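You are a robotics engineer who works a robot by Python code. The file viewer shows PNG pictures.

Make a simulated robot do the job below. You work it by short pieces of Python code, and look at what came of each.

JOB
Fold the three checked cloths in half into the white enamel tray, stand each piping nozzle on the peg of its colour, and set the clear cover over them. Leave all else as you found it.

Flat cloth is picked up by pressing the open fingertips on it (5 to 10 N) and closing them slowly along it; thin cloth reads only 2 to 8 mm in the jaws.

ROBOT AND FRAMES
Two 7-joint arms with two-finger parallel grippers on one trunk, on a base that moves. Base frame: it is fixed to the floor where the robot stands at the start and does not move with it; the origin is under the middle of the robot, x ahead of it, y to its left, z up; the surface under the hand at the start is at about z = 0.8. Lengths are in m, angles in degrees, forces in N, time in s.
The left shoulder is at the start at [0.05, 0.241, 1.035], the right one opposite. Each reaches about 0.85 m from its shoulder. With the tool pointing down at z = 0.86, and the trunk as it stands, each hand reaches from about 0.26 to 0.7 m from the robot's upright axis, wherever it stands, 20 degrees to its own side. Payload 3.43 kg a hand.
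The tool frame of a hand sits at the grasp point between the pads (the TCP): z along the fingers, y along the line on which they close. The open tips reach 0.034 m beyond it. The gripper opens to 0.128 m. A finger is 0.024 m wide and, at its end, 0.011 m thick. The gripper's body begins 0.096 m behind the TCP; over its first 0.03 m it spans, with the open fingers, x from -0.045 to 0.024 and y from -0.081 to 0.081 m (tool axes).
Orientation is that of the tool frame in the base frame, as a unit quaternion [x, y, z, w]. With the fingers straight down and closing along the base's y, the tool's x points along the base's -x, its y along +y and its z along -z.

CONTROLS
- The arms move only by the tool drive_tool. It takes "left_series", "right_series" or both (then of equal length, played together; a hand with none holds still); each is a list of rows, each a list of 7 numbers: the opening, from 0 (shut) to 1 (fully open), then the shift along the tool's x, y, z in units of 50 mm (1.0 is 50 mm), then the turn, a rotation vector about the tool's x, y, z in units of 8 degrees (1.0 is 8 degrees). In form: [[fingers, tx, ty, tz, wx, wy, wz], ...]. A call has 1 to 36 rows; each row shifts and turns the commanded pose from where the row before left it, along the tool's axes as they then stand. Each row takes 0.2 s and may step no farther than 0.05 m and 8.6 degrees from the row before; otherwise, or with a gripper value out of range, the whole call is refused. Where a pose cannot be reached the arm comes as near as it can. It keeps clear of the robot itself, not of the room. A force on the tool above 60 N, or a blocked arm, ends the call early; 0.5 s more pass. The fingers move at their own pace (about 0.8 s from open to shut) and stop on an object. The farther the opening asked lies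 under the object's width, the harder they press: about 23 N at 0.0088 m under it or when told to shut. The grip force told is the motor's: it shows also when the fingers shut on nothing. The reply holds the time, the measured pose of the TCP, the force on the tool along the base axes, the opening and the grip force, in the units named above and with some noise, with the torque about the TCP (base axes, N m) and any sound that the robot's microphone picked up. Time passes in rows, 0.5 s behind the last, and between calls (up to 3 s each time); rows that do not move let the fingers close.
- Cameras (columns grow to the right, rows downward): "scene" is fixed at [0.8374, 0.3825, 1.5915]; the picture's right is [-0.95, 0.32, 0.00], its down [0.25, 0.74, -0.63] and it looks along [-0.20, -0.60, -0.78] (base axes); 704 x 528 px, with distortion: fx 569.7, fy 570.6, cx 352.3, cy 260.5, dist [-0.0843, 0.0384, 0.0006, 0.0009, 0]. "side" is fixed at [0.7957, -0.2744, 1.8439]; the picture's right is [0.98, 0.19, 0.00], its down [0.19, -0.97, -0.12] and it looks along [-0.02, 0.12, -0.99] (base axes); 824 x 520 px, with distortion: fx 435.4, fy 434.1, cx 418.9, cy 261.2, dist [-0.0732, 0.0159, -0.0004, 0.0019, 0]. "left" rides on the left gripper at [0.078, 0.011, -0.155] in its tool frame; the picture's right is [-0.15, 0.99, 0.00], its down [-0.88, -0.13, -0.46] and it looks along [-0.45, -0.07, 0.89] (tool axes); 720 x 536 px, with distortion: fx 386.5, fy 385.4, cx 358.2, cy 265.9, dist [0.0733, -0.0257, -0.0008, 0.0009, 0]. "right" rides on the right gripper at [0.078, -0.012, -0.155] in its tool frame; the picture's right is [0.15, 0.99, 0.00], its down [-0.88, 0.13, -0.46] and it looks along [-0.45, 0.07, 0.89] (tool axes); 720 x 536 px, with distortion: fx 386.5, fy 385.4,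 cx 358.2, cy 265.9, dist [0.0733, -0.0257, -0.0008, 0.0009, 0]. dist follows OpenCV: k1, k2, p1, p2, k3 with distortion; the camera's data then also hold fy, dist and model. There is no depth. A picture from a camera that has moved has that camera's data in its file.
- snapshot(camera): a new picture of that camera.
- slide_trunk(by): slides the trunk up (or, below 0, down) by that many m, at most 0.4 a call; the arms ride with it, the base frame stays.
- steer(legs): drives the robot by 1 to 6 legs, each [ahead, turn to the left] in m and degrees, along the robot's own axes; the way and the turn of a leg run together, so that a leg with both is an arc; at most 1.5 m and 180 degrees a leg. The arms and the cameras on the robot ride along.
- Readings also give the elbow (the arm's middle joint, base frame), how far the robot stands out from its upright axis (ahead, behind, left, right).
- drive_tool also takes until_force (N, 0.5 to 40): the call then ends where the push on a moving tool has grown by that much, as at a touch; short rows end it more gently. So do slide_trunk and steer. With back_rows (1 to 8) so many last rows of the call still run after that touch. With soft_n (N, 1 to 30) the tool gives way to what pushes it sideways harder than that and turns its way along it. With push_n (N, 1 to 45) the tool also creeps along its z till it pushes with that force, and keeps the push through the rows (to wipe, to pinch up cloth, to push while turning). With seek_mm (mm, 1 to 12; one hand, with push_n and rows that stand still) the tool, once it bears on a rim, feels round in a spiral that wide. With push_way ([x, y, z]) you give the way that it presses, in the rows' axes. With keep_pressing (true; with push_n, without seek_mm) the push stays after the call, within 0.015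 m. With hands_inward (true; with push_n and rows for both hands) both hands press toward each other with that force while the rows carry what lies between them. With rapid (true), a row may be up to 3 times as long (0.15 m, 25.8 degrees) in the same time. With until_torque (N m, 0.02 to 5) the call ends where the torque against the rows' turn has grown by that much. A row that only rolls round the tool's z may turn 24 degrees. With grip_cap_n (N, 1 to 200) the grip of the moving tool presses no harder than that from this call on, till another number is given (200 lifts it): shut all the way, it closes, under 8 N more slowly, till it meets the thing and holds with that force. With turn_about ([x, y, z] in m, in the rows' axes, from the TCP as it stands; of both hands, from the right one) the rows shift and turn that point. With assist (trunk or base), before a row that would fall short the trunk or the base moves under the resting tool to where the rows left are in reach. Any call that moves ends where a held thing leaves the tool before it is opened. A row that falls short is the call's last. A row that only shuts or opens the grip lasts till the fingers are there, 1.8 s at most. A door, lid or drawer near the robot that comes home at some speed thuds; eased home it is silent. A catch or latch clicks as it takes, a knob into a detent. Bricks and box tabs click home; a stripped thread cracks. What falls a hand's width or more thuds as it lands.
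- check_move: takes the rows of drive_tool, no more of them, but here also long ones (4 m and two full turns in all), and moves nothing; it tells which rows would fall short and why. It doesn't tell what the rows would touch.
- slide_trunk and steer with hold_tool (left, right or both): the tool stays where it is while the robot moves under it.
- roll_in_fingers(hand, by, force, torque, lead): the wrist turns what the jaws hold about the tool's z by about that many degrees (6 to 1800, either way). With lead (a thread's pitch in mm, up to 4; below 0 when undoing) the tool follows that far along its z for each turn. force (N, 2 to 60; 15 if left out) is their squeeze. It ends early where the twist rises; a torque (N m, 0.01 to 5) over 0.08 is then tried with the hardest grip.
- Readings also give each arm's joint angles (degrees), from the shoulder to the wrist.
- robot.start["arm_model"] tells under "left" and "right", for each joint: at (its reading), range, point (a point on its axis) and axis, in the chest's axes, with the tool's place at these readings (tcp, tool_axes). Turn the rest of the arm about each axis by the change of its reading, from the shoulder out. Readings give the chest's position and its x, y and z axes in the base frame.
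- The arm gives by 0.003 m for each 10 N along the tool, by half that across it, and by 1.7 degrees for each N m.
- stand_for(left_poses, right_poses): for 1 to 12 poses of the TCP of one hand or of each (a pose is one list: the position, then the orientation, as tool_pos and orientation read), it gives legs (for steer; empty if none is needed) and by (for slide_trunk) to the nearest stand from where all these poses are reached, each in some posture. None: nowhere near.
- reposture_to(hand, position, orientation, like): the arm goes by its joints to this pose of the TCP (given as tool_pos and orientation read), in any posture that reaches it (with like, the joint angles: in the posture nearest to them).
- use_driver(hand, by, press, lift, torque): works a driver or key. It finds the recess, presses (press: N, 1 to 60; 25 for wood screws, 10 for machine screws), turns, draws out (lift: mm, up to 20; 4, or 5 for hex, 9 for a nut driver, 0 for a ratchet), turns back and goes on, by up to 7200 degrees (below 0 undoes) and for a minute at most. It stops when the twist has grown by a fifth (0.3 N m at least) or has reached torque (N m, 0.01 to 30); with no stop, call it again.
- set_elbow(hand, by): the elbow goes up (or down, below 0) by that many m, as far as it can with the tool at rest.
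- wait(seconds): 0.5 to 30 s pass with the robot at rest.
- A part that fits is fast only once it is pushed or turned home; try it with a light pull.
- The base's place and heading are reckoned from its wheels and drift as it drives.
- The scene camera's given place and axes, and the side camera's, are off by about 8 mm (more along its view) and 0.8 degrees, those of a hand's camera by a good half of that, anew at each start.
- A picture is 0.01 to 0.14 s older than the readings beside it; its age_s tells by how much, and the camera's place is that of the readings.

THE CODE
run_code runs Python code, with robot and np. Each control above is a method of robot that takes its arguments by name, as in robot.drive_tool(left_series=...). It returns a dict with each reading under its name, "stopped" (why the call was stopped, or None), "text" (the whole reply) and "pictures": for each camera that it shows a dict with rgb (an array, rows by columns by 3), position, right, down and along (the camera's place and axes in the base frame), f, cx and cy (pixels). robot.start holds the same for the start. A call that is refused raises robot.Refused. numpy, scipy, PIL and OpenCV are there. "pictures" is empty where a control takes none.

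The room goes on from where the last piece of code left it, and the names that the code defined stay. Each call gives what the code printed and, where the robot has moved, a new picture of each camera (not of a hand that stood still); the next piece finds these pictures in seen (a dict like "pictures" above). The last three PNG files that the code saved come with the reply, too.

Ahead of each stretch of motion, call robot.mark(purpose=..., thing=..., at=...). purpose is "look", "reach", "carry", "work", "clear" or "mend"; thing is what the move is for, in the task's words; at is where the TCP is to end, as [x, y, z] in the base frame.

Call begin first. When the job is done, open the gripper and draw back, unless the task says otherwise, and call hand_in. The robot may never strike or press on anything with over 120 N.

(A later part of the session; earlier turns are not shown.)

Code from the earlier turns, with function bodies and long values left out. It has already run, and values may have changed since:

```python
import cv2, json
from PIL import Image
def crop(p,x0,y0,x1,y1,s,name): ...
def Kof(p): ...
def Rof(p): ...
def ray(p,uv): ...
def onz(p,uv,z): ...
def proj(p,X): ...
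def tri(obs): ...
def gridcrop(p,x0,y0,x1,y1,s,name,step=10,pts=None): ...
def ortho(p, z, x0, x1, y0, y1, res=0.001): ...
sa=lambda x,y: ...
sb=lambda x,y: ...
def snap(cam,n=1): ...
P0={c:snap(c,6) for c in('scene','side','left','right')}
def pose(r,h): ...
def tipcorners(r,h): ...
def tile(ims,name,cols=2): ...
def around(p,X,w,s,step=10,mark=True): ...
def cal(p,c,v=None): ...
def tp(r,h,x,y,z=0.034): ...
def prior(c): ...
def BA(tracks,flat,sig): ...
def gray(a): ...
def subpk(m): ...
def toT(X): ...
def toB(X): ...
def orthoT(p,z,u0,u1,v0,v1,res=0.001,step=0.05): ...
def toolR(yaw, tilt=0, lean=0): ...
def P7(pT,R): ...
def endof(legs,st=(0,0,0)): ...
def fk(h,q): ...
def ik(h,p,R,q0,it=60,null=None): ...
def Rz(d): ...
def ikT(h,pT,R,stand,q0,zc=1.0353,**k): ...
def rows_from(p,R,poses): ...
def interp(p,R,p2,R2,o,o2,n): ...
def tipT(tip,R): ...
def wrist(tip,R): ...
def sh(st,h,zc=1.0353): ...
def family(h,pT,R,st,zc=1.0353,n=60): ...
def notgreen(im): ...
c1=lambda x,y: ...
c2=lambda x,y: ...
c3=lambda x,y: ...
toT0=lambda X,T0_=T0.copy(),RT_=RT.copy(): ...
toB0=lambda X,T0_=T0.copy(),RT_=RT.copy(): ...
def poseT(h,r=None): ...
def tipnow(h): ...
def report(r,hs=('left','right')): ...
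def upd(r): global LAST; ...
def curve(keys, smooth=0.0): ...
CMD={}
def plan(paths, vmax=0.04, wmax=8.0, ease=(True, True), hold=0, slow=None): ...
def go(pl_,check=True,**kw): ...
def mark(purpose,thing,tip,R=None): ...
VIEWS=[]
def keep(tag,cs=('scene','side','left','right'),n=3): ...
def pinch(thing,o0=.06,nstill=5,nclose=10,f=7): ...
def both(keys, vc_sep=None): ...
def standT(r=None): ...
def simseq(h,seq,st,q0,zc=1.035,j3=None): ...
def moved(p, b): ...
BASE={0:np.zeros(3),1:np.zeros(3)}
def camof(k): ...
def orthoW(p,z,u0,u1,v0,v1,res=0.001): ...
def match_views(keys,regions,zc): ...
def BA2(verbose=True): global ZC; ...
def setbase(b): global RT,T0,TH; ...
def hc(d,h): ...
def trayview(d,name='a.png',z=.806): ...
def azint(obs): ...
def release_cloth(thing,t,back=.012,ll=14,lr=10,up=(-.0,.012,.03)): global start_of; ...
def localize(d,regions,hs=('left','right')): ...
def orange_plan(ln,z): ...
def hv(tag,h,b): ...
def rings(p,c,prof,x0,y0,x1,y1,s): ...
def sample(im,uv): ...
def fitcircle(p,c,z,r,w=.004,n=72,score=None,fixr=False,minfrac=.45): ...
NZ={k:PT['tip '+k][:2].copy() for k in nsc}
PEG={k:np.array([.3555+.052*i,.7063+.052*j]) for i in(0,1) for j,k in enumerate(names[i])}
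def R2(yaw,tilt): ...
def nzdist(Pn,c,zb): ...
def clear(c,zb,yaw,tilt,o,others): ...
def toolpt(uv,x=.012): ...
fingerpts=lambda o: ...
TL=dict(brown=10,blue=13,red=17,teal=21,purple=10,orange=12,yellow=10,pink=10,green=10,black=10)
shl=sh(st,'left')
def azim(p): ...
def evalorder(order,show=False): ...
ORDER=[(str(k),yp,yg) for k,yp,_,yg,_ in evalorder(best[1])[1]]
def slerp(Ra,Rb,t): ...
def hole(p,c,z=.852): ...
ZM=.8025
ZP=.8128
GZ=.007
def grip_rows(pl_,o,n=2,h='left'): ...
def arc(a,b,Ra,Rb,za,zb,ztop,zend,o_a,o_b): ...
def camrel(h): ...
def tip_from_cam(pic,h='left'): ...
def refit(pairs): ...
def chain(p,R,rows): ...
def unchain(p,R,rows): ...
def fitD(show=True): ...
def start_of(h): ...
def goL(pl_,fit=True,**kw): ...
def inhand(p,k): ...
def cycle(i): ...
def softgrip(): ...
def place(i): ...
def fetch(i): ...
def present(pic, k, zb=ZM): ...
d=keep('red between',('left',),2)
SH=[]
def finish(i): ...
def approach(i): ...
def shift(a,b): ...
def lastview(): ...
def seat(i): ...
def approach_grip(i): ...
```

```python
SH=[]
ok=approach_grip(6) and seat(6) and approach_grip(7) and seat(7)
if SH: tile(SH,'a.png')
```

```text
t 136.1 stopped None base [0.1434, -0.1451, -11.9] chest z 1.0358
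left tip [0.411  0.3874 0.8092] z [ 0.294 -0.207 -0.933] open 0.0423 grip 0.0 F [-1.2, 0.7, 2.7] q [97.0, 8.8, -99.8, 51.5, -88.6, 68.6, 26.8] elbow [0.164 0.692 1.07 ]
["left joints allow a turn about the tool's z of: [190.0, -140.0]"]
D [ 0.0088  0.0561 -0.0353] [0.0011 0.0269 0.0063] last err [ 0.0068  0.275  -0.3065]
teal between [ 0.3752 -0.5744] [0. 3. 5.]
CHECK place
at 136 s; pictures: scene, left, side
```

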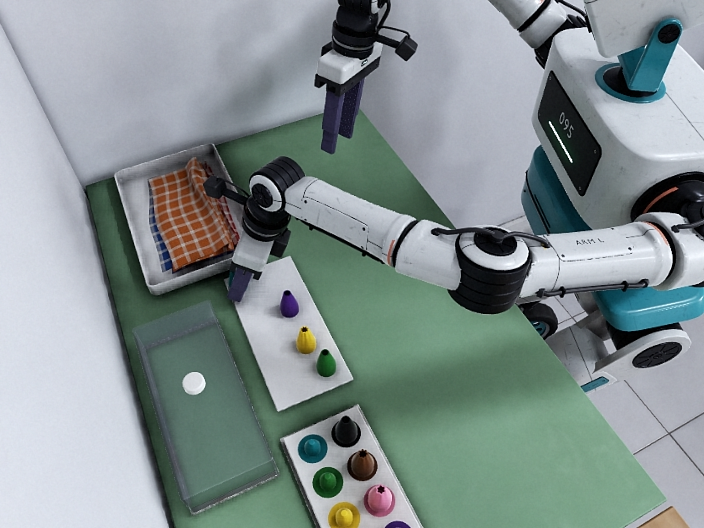

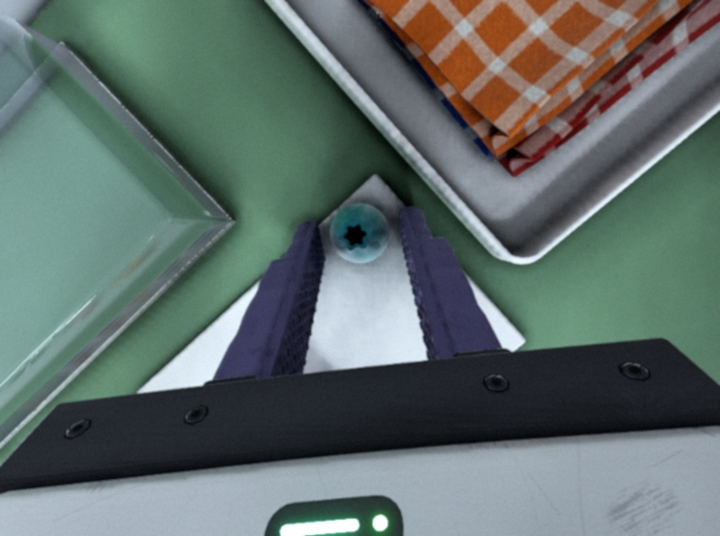

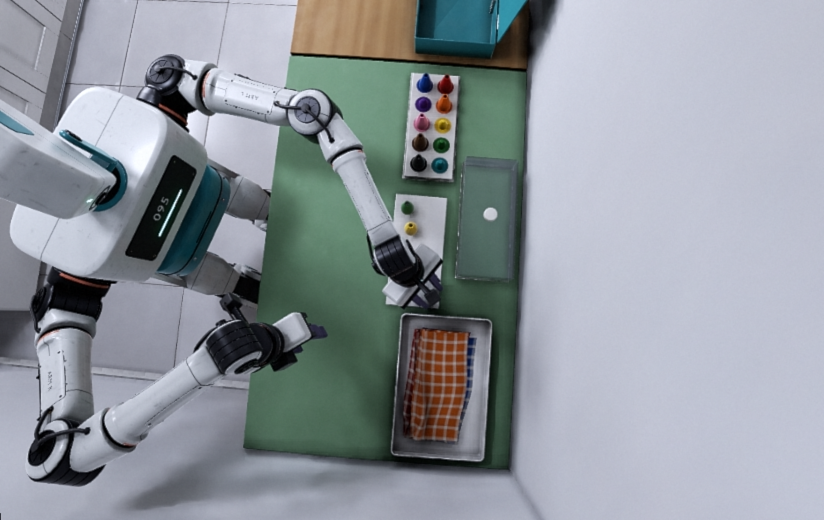

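```python
def grip_checked(i):
    k=ORDER[i][0]; a=lastview(); r=softgrip(); d2=keep(k+' gripped',('left',),2); s=shift(a,d2['left']); print(k,'shift at grip',s); SH.append(gridcrop(d2['left'],210,110,510,350,2,None,0))
    if not(.028<r['left_opening']<.032) or max(abs(s[0]),abs(s[1]))>4: print('CHECK grip'); return False
    return True
ok=grip_checked(6) and seat(6) and approach_grip(7) and seat(7)
if SH: tile(SH,'a.png')
```

```text
t 137.5 stopped None base [0.1434, -0.1451, -11.9] chest z 1.0358
left tip [0.4108 0.3873 0.8092] z [ 0.294 -0.207 -0.933] open 0.0307 grip 6.9 F [-0.7, 0.3, 1.5] q [97.0, 8.8, -99.7, 51.6, -88.6, 68.5, 26.8] elbow [0.164 0.693 1.07 ]
["left joints allow a turn about the tool's z of: [190.0, -140.0]"]
teal shift at grip (1, 1, 0.96)
t 141.1 stopped None base [0.1434, -0.1451, -11.9] chest z 1.0361
left tip [0.4078 0.7062 0.82  ] z [ 0.362 -0.034 -0.932] open 0.0307 grip 6.2 F [-1.1, -1.7, 0.3] q [108.5, 56.1, -109.3, 92.3, -96.1, 71.7, 50.0] elbow [0.111 0.939 1.09 ]
["left joints allow a turn about the tool's z of: [220.0, -120.0]"]
D [ 0.0436  0.0257 -0.0286] [-0.0101 -0.0263 -0.0185] last err [ 0.0394  0.0012 -0.3132]
teal shift at peg (0, 0, 0.92)
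t 144.3 stopped None base [0.1434, -0.1451, -11.9] chest z 1.0363
left tip [0.3375 0.5949 0.8091] z [ 0.149 -0.084 -0.985] open 0.0426 grip 0.2 F [1.4, -1.5, -0.2] q [104.8, 43.0, -104.4, 90.0, -84.7, 77.7, 34.1] elbow [0.145 0.876 1.093]
["left joints allow a turn about the tool's z of: [200.0, -140.0]"]
D [ 0.065  -0.0112 -0.0389] [ 0.0008  0.0131 -0.0032] last err [ 0.5822 -0.0425 -0.3446]
green between [ 0.5348 -0.5949] [31. 72. 38.]
t 145.7 stopped None base [0.1434, -0.1451, -11.9] chest z 1.0363
left tip [0.3376 0.595  0.8091] z [ 0.151 -0.085 -0.985] open 0.0307 grip 6.4 F [1.5, -1.3, -0.2] q [104.8, 43.0, -104.4, 90.1, -84.7, 77.7, 34.1] elbow [0.145 0.876 1.093]
["left joints allow a turn about the tool's z of: [200.0, -140.0]"]
green shift at grip (1, 1, 0.96)
t 149.7 stopped None base [0.1434, -0.1451, -11.9] chest z 1.0354
left tip [0.4078 0.7584 0.8203] z [ 0.121  0.123 -0.985] open 0.0307 grip 6.5 F [0.7, -0.8, 1.4] q [108.5, 47.8, -111.6, 72.3, -85.9, 85.9, 85.3] elbow [0.132 0.901 1.099]
["left joints allow a turn about the tool's z of: [250.0, -80.0]"]
D [0.0486 0.054  0.0036] [ 0.0067  0.0124 -0.0075] last err [0.2648 0.0058 0.013 ]
green shift at peg (1, 1, 0.77)
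at 150 s; pictures: scene, left, side, a.png
```

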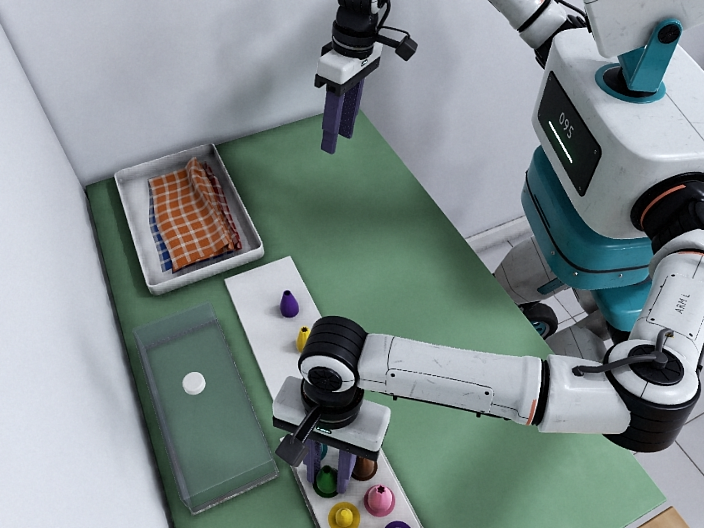

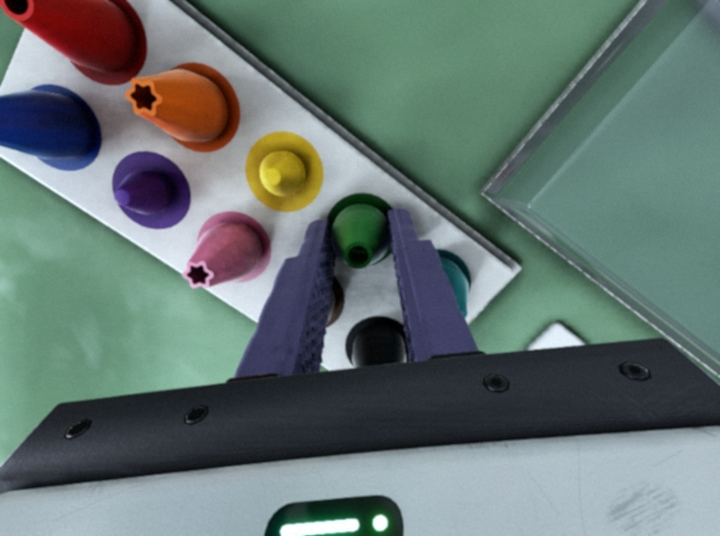

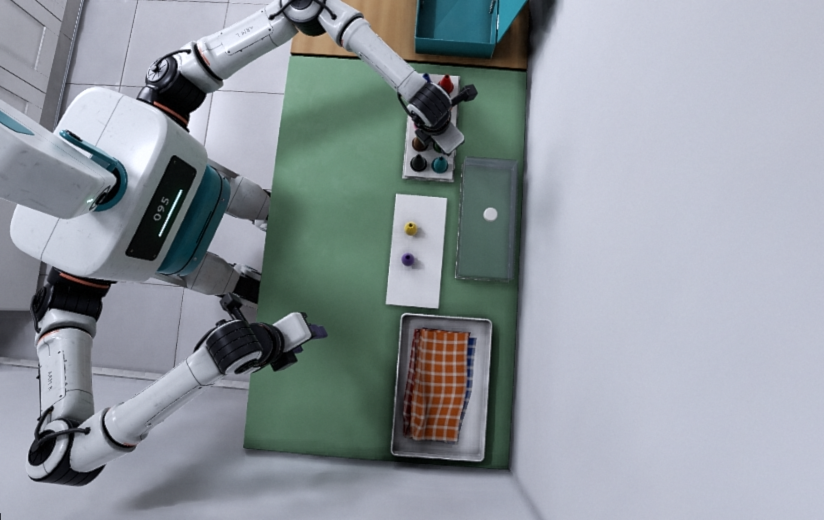

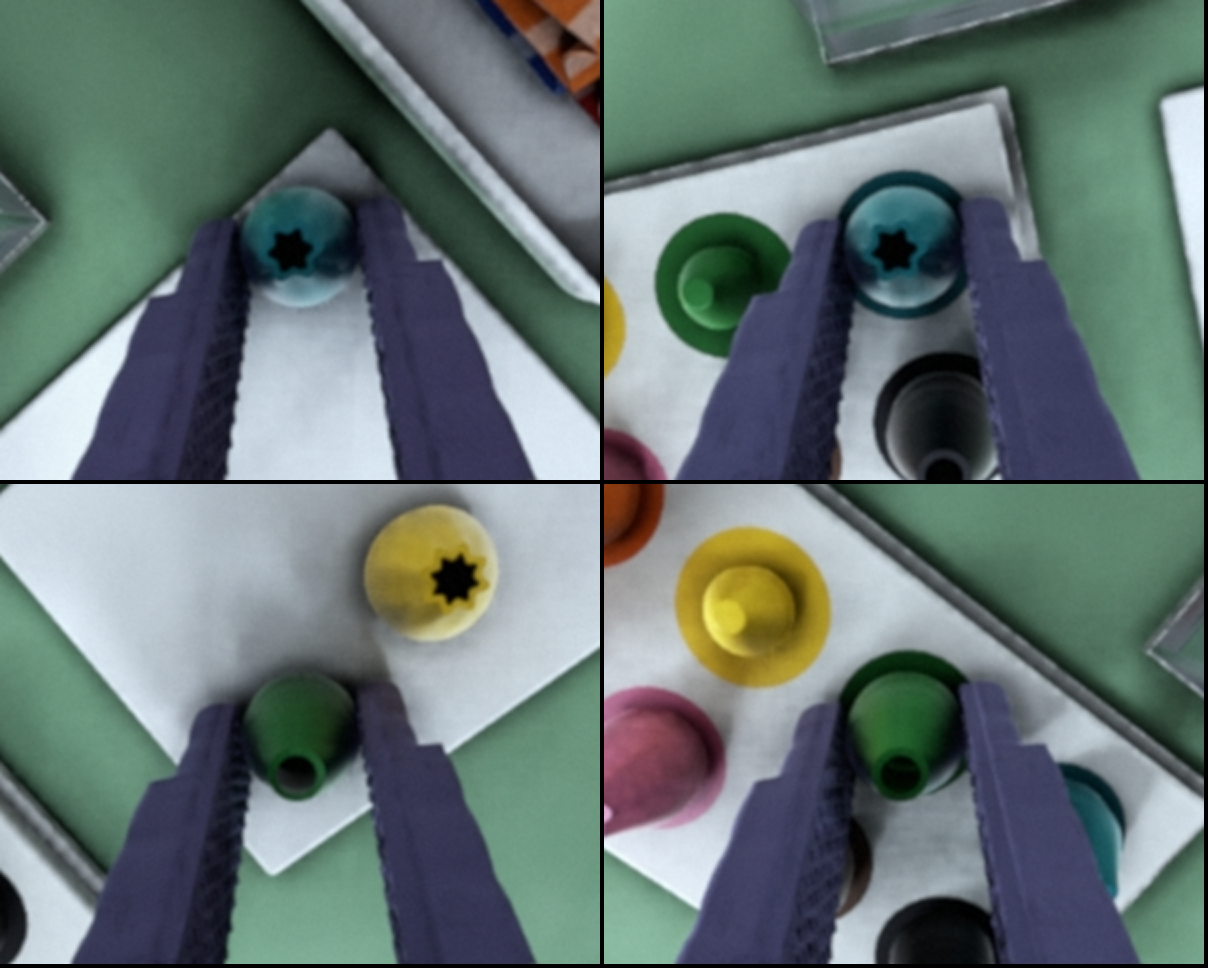

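```python
ORDER[8]=('purple',15,45); ORDER[9]=('yellow',30,45)
print(clear(NZ['purple'],ZM,15,10,.043,[NZ['yellow']]),[np.linalg.norm(wrist([*NZ[k],.89],R2(y,10))-shl) for k,y in(('purple',15),('yellow',30))])
SH=[]
ok=approach_grip(8) and seat(8) and approach_grip(9) and seat(9)
if SH: tile(SH,'a.png')
```

```text
0.025452563833537972 [np.float64(0.549843424828159), np.float64(0.5225779147516888)]
t 153.3 stopped None base [0.1434, -0.1451, -11.9] chest z 1.0362
left tip [0.3488 0.4698 0.8092] z [ 0.164  0.045 -0.985] open 0.0426 grip 0.1 F [0.6, -1.3, -0.6] q [103.3, 14.0, -106.4, 64.6, -82.5, 82.5, 82.0] elbow [0.164 0.722 1.101]
["left joints allow a turn about the tool's z of: [250.0, -90.0]"]
D [ 0.031   0.0148 -0.0412] [-0.0037  0.0088  0.0069] last err [ 0.195   0.2305 -0.2423]
purple between [ 0.9316 -0.4073] [55. 36. 97.]
t 154.9 stopped None base [0.1434, -0.1451, -11.9] chest z 1.0362
left tip [0.3489 0.4698 0.8092] z [ 0.166  0.045 -0.985] open 0.0307 grip 6.6 F [0.3, -1.6, -0.5] q [103.3, 14.1, -106.4, 64.6, -82.5, 82.5, 82.0] elbow [0.164 0.722 1.101]
["left joints allow a turn about the tool's z of: [250.0, -90.0]"]
purple shift at grip (-1, 1, 0.93)
t 158.7 stopped None base [0.1434, -0.1451, -11.9] chest z 1.0356
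left tip [0.3552 0.8625 0.8199] z [ 0.125  0.12  -0.985] open 0.0307 grip 6.3 F [1.1, -1.7, 1.0] q [115.1, 68.1, -114.2, 87.9, -90.7, 87.9, 80.9] elbow [0.067 0.99  1.084]
["left joints allow a turn about the tool's z of: [250.0, -90.0]"]
D [-0.0851  0.0404 -0.1025] [-0.0175 -0.0254  0.0098] last err [-0.2668  0.262  -0.2809]
purple shift at peg (0, 0, 0.91)
t 162.8 stopped None base [0.1434, -0.1451, -11.9] chest z 1.0363
left tip [0.3494 0.5438 0.8092] z [ 0.151  0.083 -0.985] open 0.0417 grip 0.2 F [0.2, -0.9, 0.4] q [105.3, 25.1, -108.0, 75.1, -83.5, 83.7, 96.2] elbow [0.164 0.782 1.107]
["left joints allow a turn about the tool's z of: [260.0, -80.0]"]
D [ 0.012  -0.0034 -0.0724] [-0.0008 -0.0119  0.004 ] last err [-0.1051 -0.4667 -0.211 ]
yellow between [1.3211 0.1451] [196. 177.  52.]
t 164.2 stopped None base [0.1434, -0.1451, -11.9] chest z 1.0363
left tip [0.3495 0.544  0.8089] z [ 0.151  0.083 -0.985] open 0.0302 grip 7.1 F [0.0, -0.7, 0.3] q [105.3, 25.1, -108.0, 75.2, -83.6, 83.6, 96.1] elbow [0.164 0.783 1.107]
["left joints allow a turn about the tool's z of: [260.0, -80.0]"]
yellow shift at grip (0, 1, 0.98)
t 167.6 stopped None base [0.1434, -0.1451, -11.9] chest z 1.035
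left tip [0.4079 0.8104 0.8204] z [ 0.119  0.123 -0.985] open 0.0302 grip 6.1 F [0.3, -1.9, 1.1] q [110.2, 53.6, -113.3, 72.4, -86.4, 85.5, 79.6] elbow [0.117 0.929 1.096]
["left joints allow a turn about the tool's z of: [250.0, -90.0]"]
D [-0.0249  0.0028 -0.0008] [0.0006 0.0098 0.0118] last err [0.5531 0.1189 0.1173]
yellow shift at peg (0, 0, 0.93)
at 168 s; pictures: scene, left, side, a.png
```

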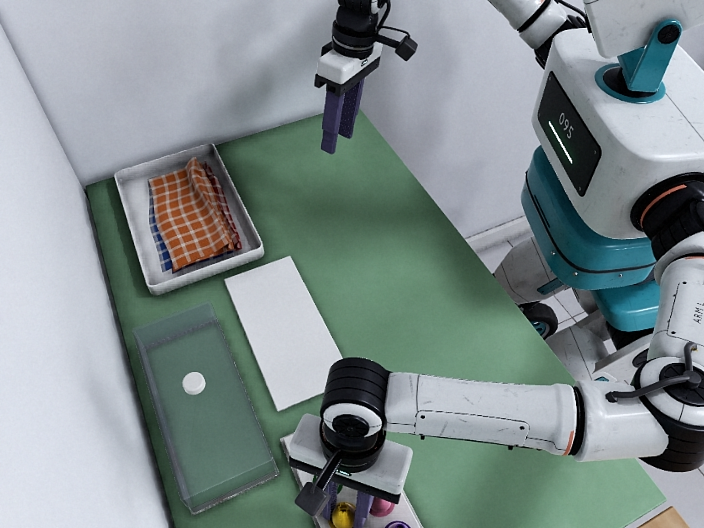

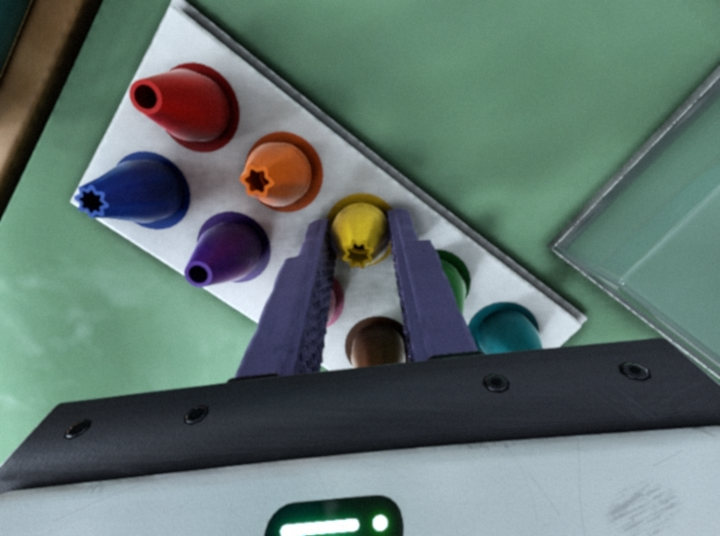

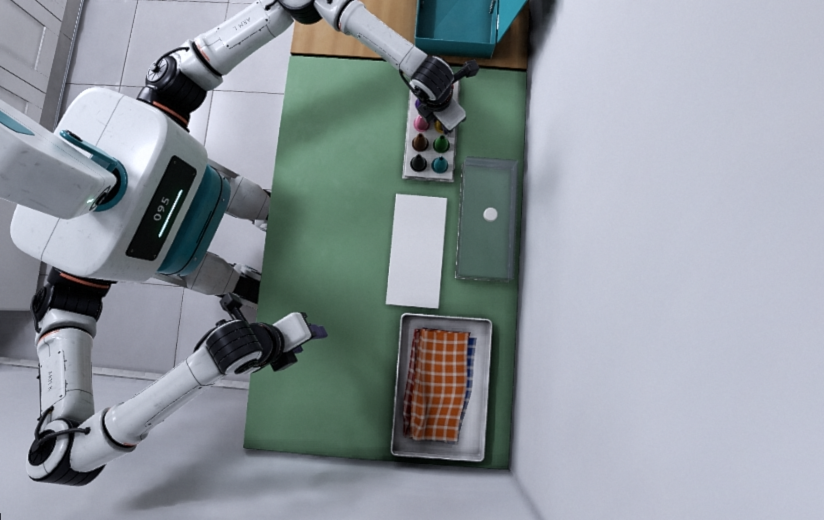

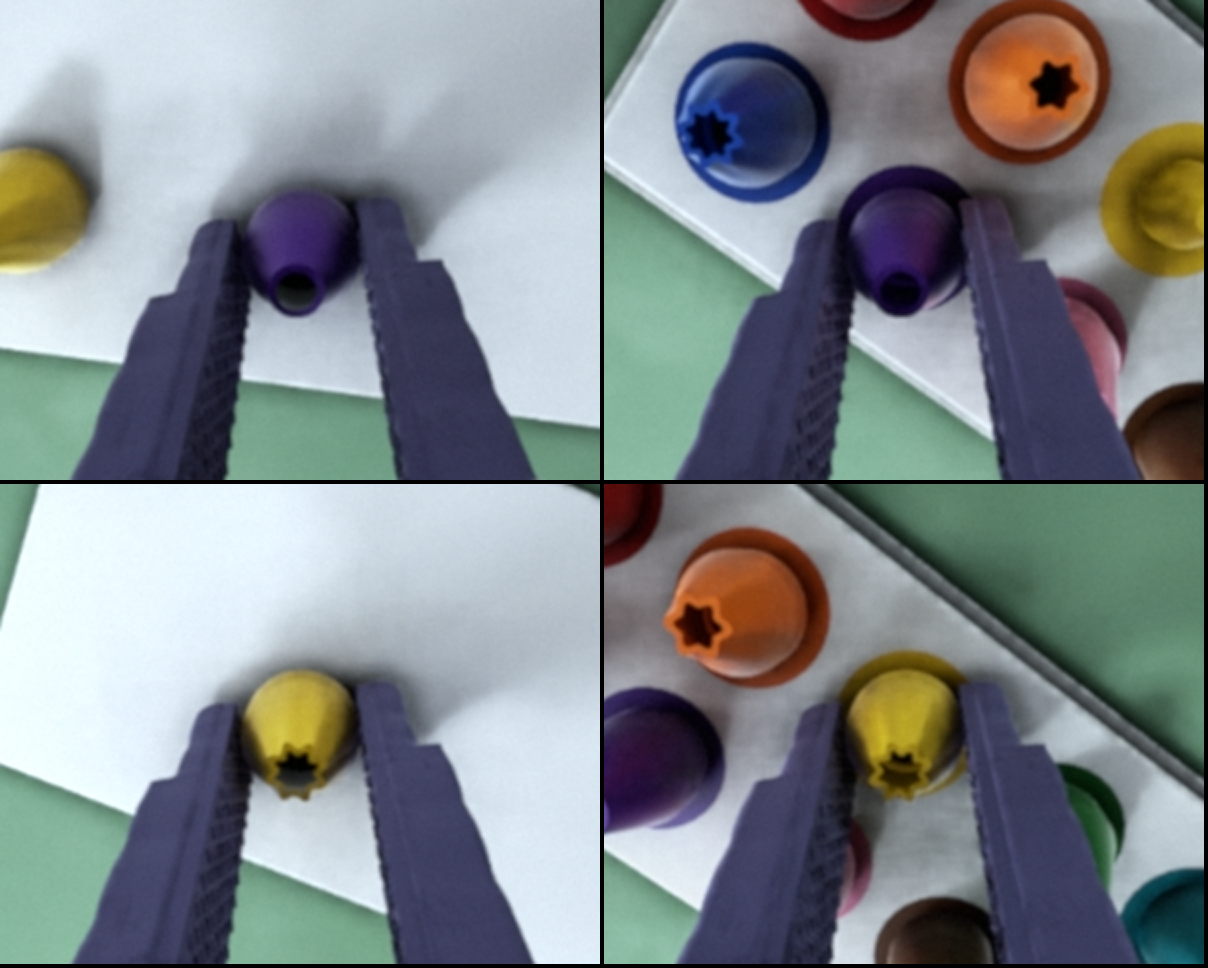

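```python
dv={t:dd for t,dd,_ in VIEWS}
def H(tag): return moved(cal(dv[tag]['left'],'left'),BASE[3])
def patch(p,z,uc,vc,w=.022,res=.0001,label=''):
    im=orthoW(p,z,uc-w,uc+w,vc-w,vc+w,res).copy()
    for u in np.arange(np.ceil((uc-w)/.005)*.005,uc+w,.005):
        Y=int(round((uc+w-u)/res)); cv2.line(im,(0,Y),(10,Y),(255,255,0),1); cv2.putText(im,'%.3f'%u,(12,Y+4),0,.35,(255,255,0),1)
    for v in np.arange(np.ceil((vc-w)/.01)*.01,vc+w,.01):
        X=int(round((vc+w-v)/res)); cv2.line(im,(X,0),(X,10),(255,255,0),1); cv2.putText(im,'%.2f'%v,(X-14,22),0,.35,(255,255,0),1)
    cv2.putText(im,label,(60,im.shape[0]-8),0,.45,(255,0,0),1); return im
ims=[patch(H(t),.800,.470,.440,label=t) for t in('over blue nozzle','red between','teal between','brown missed')]+[patch(H(t),.800,.470,.715,label=t) for t in('brown on peg','green on peg','yellow on peg','teal on peg')]
tile(ims,'a.png',4)
ims=[patch(H(t),.8125,.437,.680,label=t) for t in('pink on peg','teal on peg','brown on peg','green on peg')]+[patch(H(t),.8125,.437,.942,label=t) for t in('pink on peg','blue on peg','red on peg','orange on peg')]+[patch(H(t),.8125,.326,.680,label=t) for t in('pink on peg','black on peg')]+[patch(H(t),.8125,.326,.942,label=t) for t in('pink on peg','purple on peg')]
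tile(ims,'b.png',4)
tile([gridcrop(dv['red hover']['right'],600,160,720,370,4,None,20),gridcrop(dv['red hover']['left'],0,130,120,350,4,None,20),gridcrop(dv['blue hover']['left'],0,330,170,420,4,None,20)],'c.png',3)
```

```text
at 168 s; pictures: a.png, b.png
```

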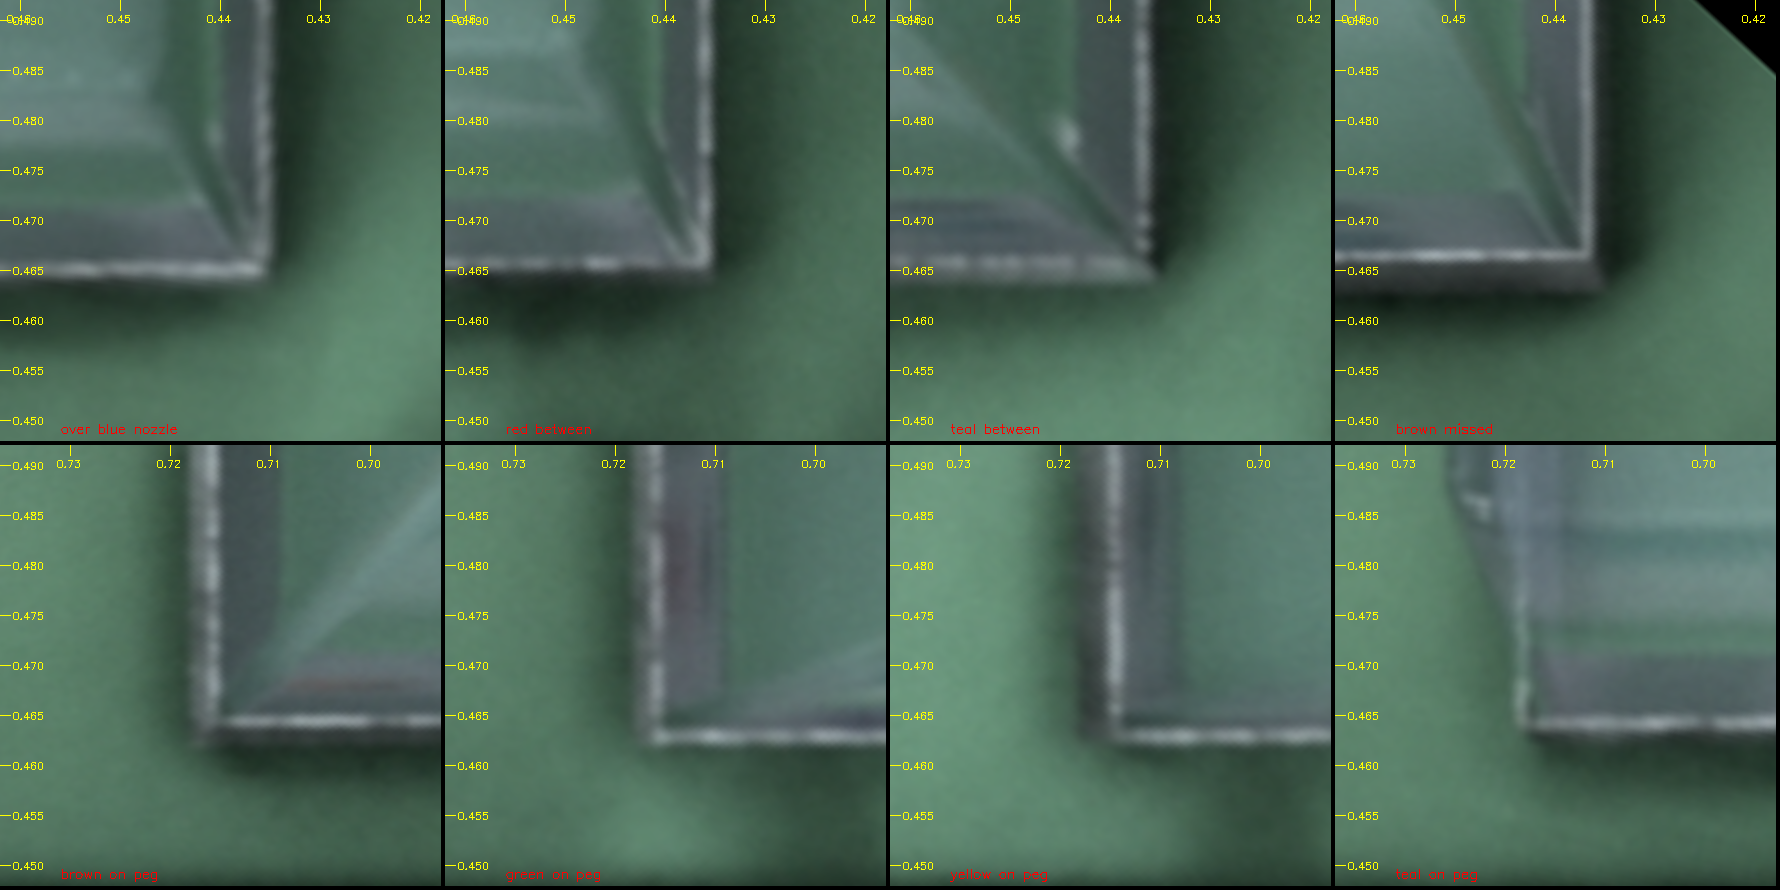

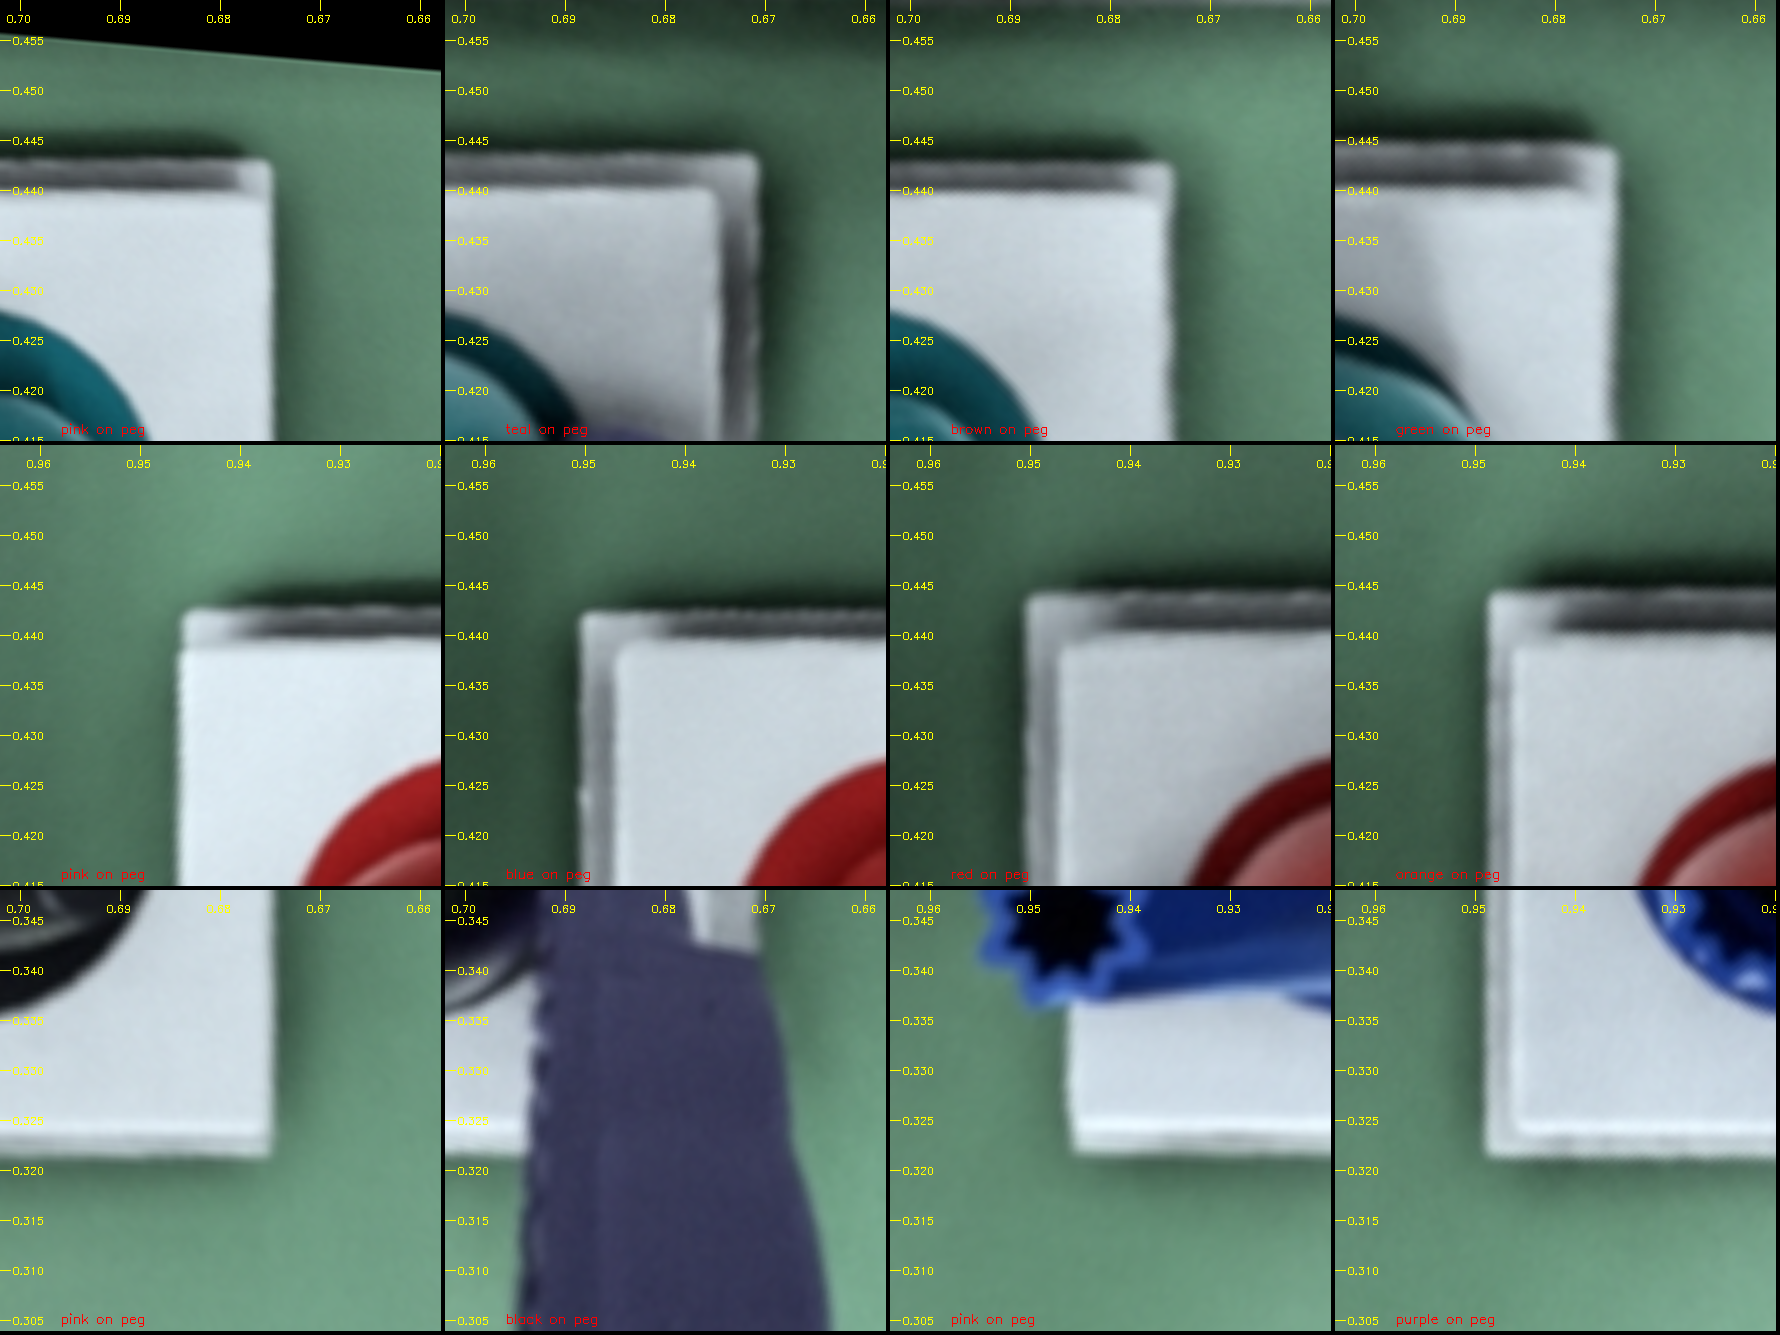

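```python
def ringim(p,c,prof,w,s):
    uv=proj(p,toB0([c[0],c[1],.88])); Hh,Ww=p['rgb'].shape[:2]; x0=int(np.clip(uv[0]-w,0,Ww-2*w)); y0=int(np.clip(uv[1]-w,0,Hh-2*w))
    return rings(p,[c],prof,x0,y0,x0+2*w,y0+2*w,s)
KC=np.array([.5261,.5770]); prof=[(.0155,.889),(.0155,.879),(.007,.866)]
vs=[(hv('red lifted','right',0),26,10),(hv('at B','left',1),26,10),(H('pink gripped'),65,4),(cal(P0['scene'],'scene'),20,13),(cal(P0['side'],'side'),13,20)]
tile([ringim(p,KC,prof,w,s) for p,w,s in vs],'a.png',3)
for nme,obs in{'top far-left':[(hv('red lifted','right',0),(649,170.3)),(hv('at B','left',1),(239,304.5))],'top far-right':[(hv('red lifted','right',0),(554,355)),(hv('at B','left',1),(110.5,50)),(cal(P0['scene'],'scene'),sb(116,352))],'top near-right':[(hv('red lifted','right',0),(492,369)),(cal(P0['scene'],'scene'),sb(384,249))]}.items():
    X,e=tri(obs); print(nme,toT0(X),e)
for nme,obs in{'ledge':[(H('teal on peg'),proj(H('teal on peg'),toB0([.4437,.6705,.8125]))),(H('pink on peg'),proj(H('pink on peg'),toB0([.4432,.6748,.8125]))),(H('brown on peg'),proj(H('brown on peg'),toB0([.4429,.6735,.8125])))]}.items():
    X,e=tri(obs); print(nme,toT0(X),e)
```

```text
top far-left [0.5837 0.7161 0.8654] [array([-0.2,  0. ]), array([-0.1,  0.1])]
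top far-right [0.588  0.4384 0.863 ] [array([ 0.3, -1.5]), array([ 0.7, -0. ]), array([-0.3, -1.6])]
top near-right [0.4654 0.4393 0.8661] [array([ 0.1, -1.6]), array([-0.1, -1.3])]
ledge [0.4449 0.6695 0.8041] [array([0.2, 0.2]), array([ 0.5, -0.1]), array([-0.2, -0.5])]
at 168 s; pictures: a.png
```

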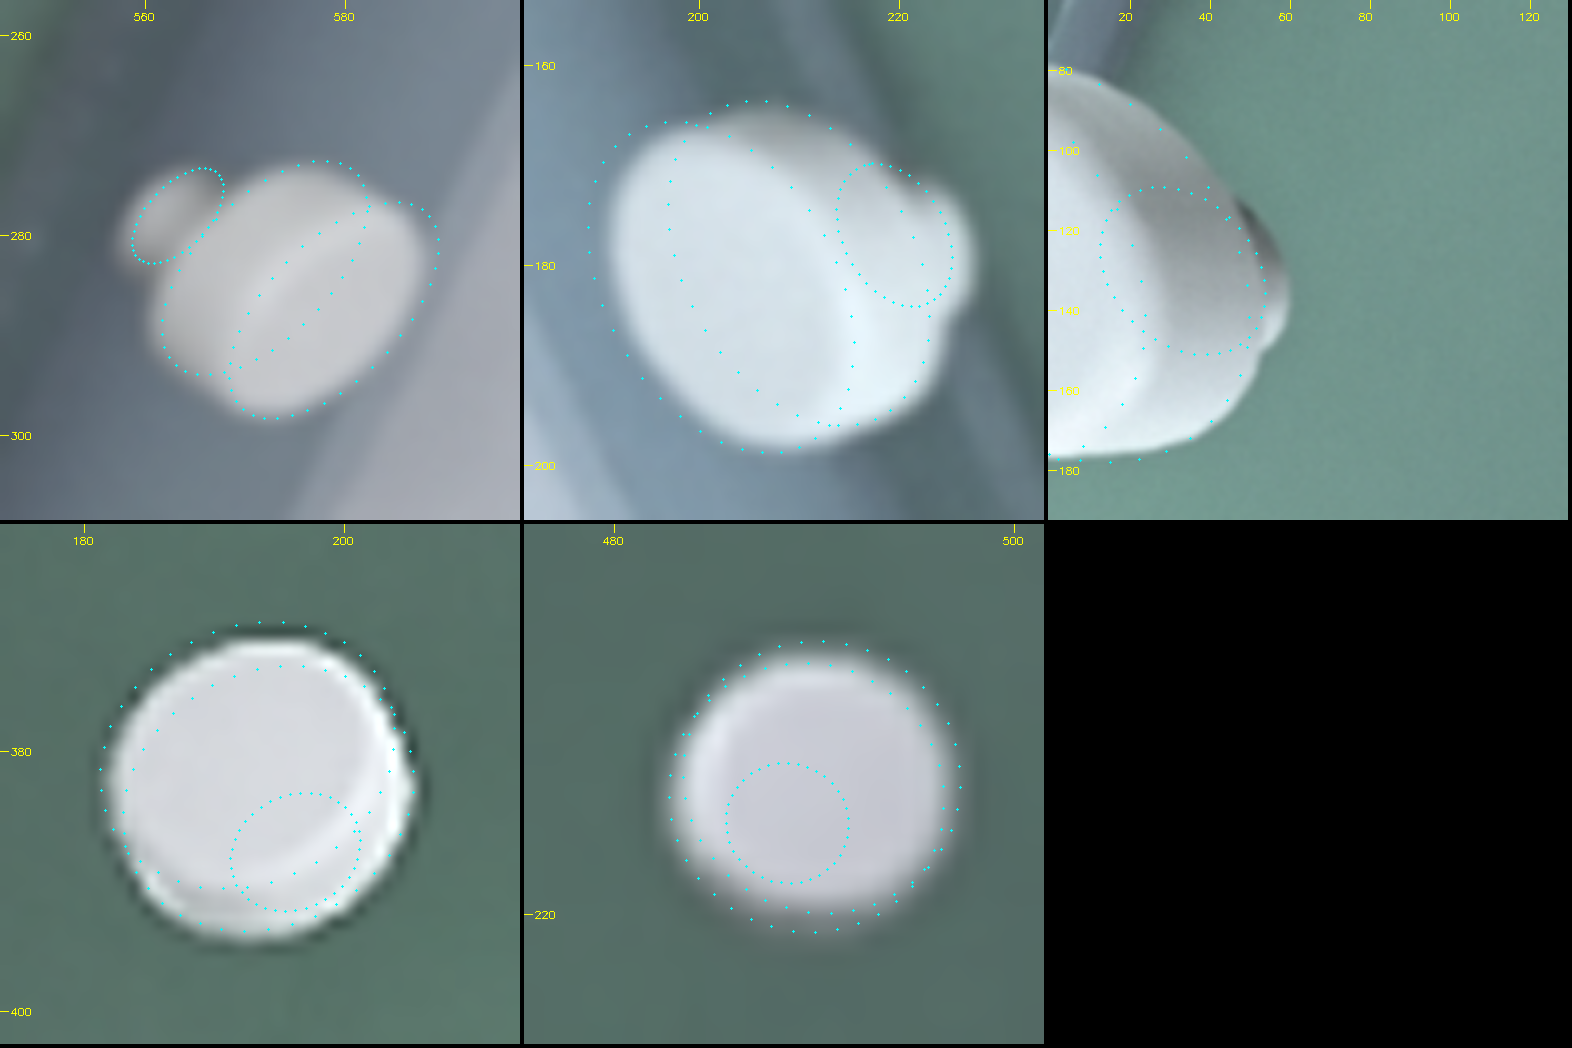

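```python
RK=R2(0,32); KG=np.r_[KC,.8825]+RK[:,2]*.009
t,Ra,_=CMD['left']; CMD['left']=(t,Ra,.039)
keys=[(.055,[*t[:2],.875],Ra,.039),(.12,[.425,.77,.905],slerp(Ra,RK,.2),.046),(.30,[.495,.603,.917],slerp(Ra,RK,.92),.05),(.335,KG-RK[:,2]*.032,RK,.05),(.37,KG,RK,.05)]
rows,ends,seq=plan({'left':keys},vmax=.042,wmax=8,slow=lambda s:.028 if s<.055 else(.016 if s>.31 else .042))
rows['left_series']=[[.039/.128,0,0,0,0,0,0]]+rows['left_series']
for t_,R_,o_ in seq['left']: print(t_)
mark('reach','clear cover',KG,RK)
r=goL((rows,ends,seq))
d=keep('at knob',('scene','side','left'),3)
p=hc(d,'left'); 
tile([ringim(p,KC,[(.015,.888),(.015,.877)],70,5),gridcrop(d['scene'],270,395,440,528,5,None,20),gridcrop(d['side'],395,66,470,188,6,None,20)],'a.png',3)
```

```text
[0.4075 0.8103 0.8353]
[0.4075 0.8103 0.8625]
[0.4125 0.7988 0.8922]
[0.4263 0.767  0.9055]
[0.4394 0.7336 0.9101]
[0.4522 0.6994 0.9132]
[0.4662 0.6638 0.9154]
[0.4829 0.6258 0.9167]
[0.5014 0.5914 0.9143]
[0.5092 0.5798 0.9071]
[0.5189 0.577  0.8958]
[0.527  0.577  0.8825]
[0.5309 0.577  0.8749]
t 171.1 stopped None base [0.1434, -0.1451, -11.9] chest z 1.036
left tip [0.5305 0.5761 0.8746] z [ 0.528  0.001 -0.849] open 0.0503 grip 0.1 F [-1.3, -0.8, 1.1] q [104.6, 24.2, -107.4, 54.3, -97.0, 67.5, 51.0] elbow [0.165 0.777 1.104]
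["left joints allow a turn about the tool's z of: [220.0, -120.0]"]
D [-0.0119 -0.102   0.0122] [ 0.0013 -0.0041 -0.0006] last err [-0.3181 -0.8373 -0.2134]
at 171 s; pictures: scene, left, side
```

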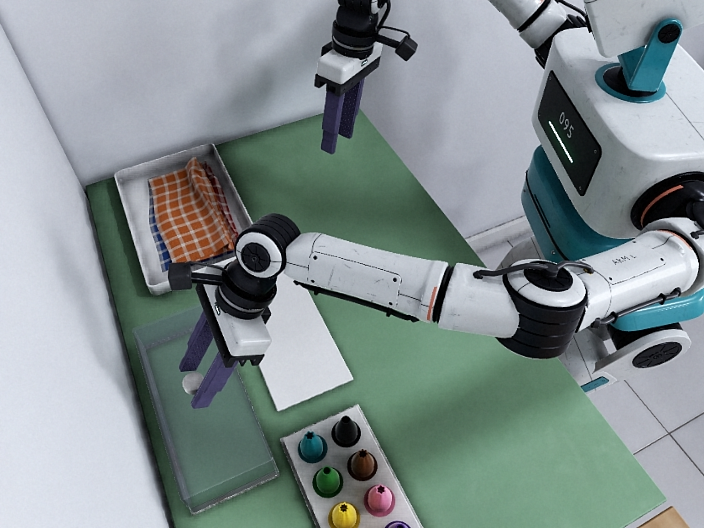

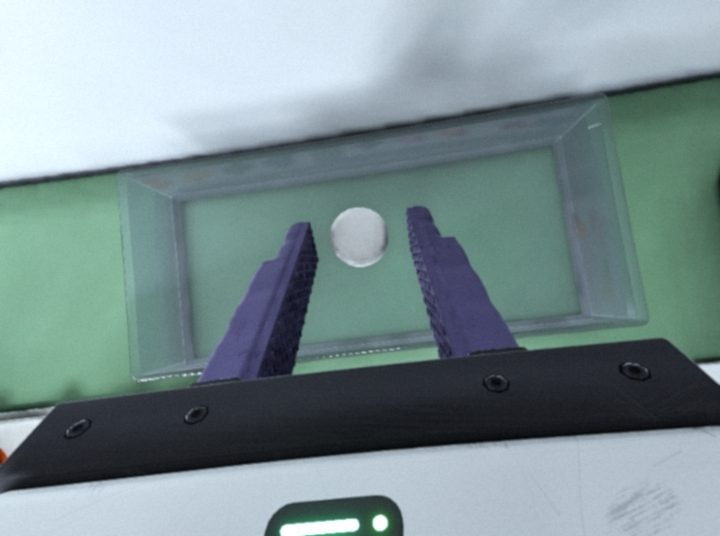

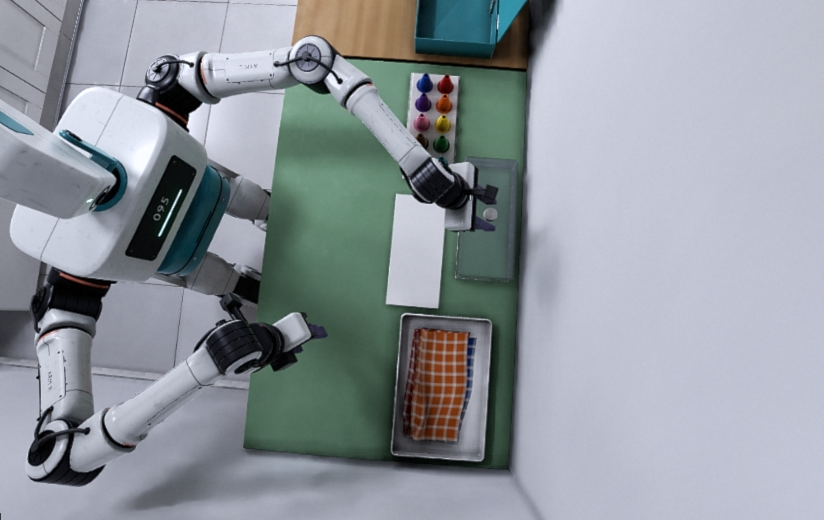

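```python
pr=[(.015,ZP),(.006,ZP+.0495)]
a=rings(cal(d['scene'],'scene'),[PEG[k] for k in('teal','black','green','brown','pink','yellow')],pr,280,400,420,528,6)
b=rings(cal(d['side'],'side'),[PEG[k] for k in('blue','red','purple','orange','pink','yellow')],pr,400,66,470,160,8)
tile([a,b],'a.png')
r=softgrip()
d=keep('knob gripped',('left',),4); p=hc(d,'left')
ims=[patch(p,.864,u,v,label='top') for u in(.586,.467) for v in(.715,.439)]+[patch(p,.800,u,v,label='bottom') for u in(.586,.467) for v in(.715,.439)]
tile(ims,'b.png',4); Image.fromarray(ringim(p,KC,[(.015,.888)],70,5)).save('c.png')
```

```text
t 173.1 stopped None base [0.1434, -0.1451, -11.9] chest z 1.036
left tip [0.5308 0.5766 0.8747] z [ 0.528  0.003 -0.849] open 0.0295 grip 6.5 F [-0.9, -1.0, 1.0] q [104.6, 24.2, -107.4, 54.3, -97.0, 67.4, 51.0] elbow [0.165 0.777 1.104]
["left joints allow a turn about the tool's z of: [220.0, -120.0]"]
at 173 s; pictures: scene, left, side, a.png, b.png, c.png
```

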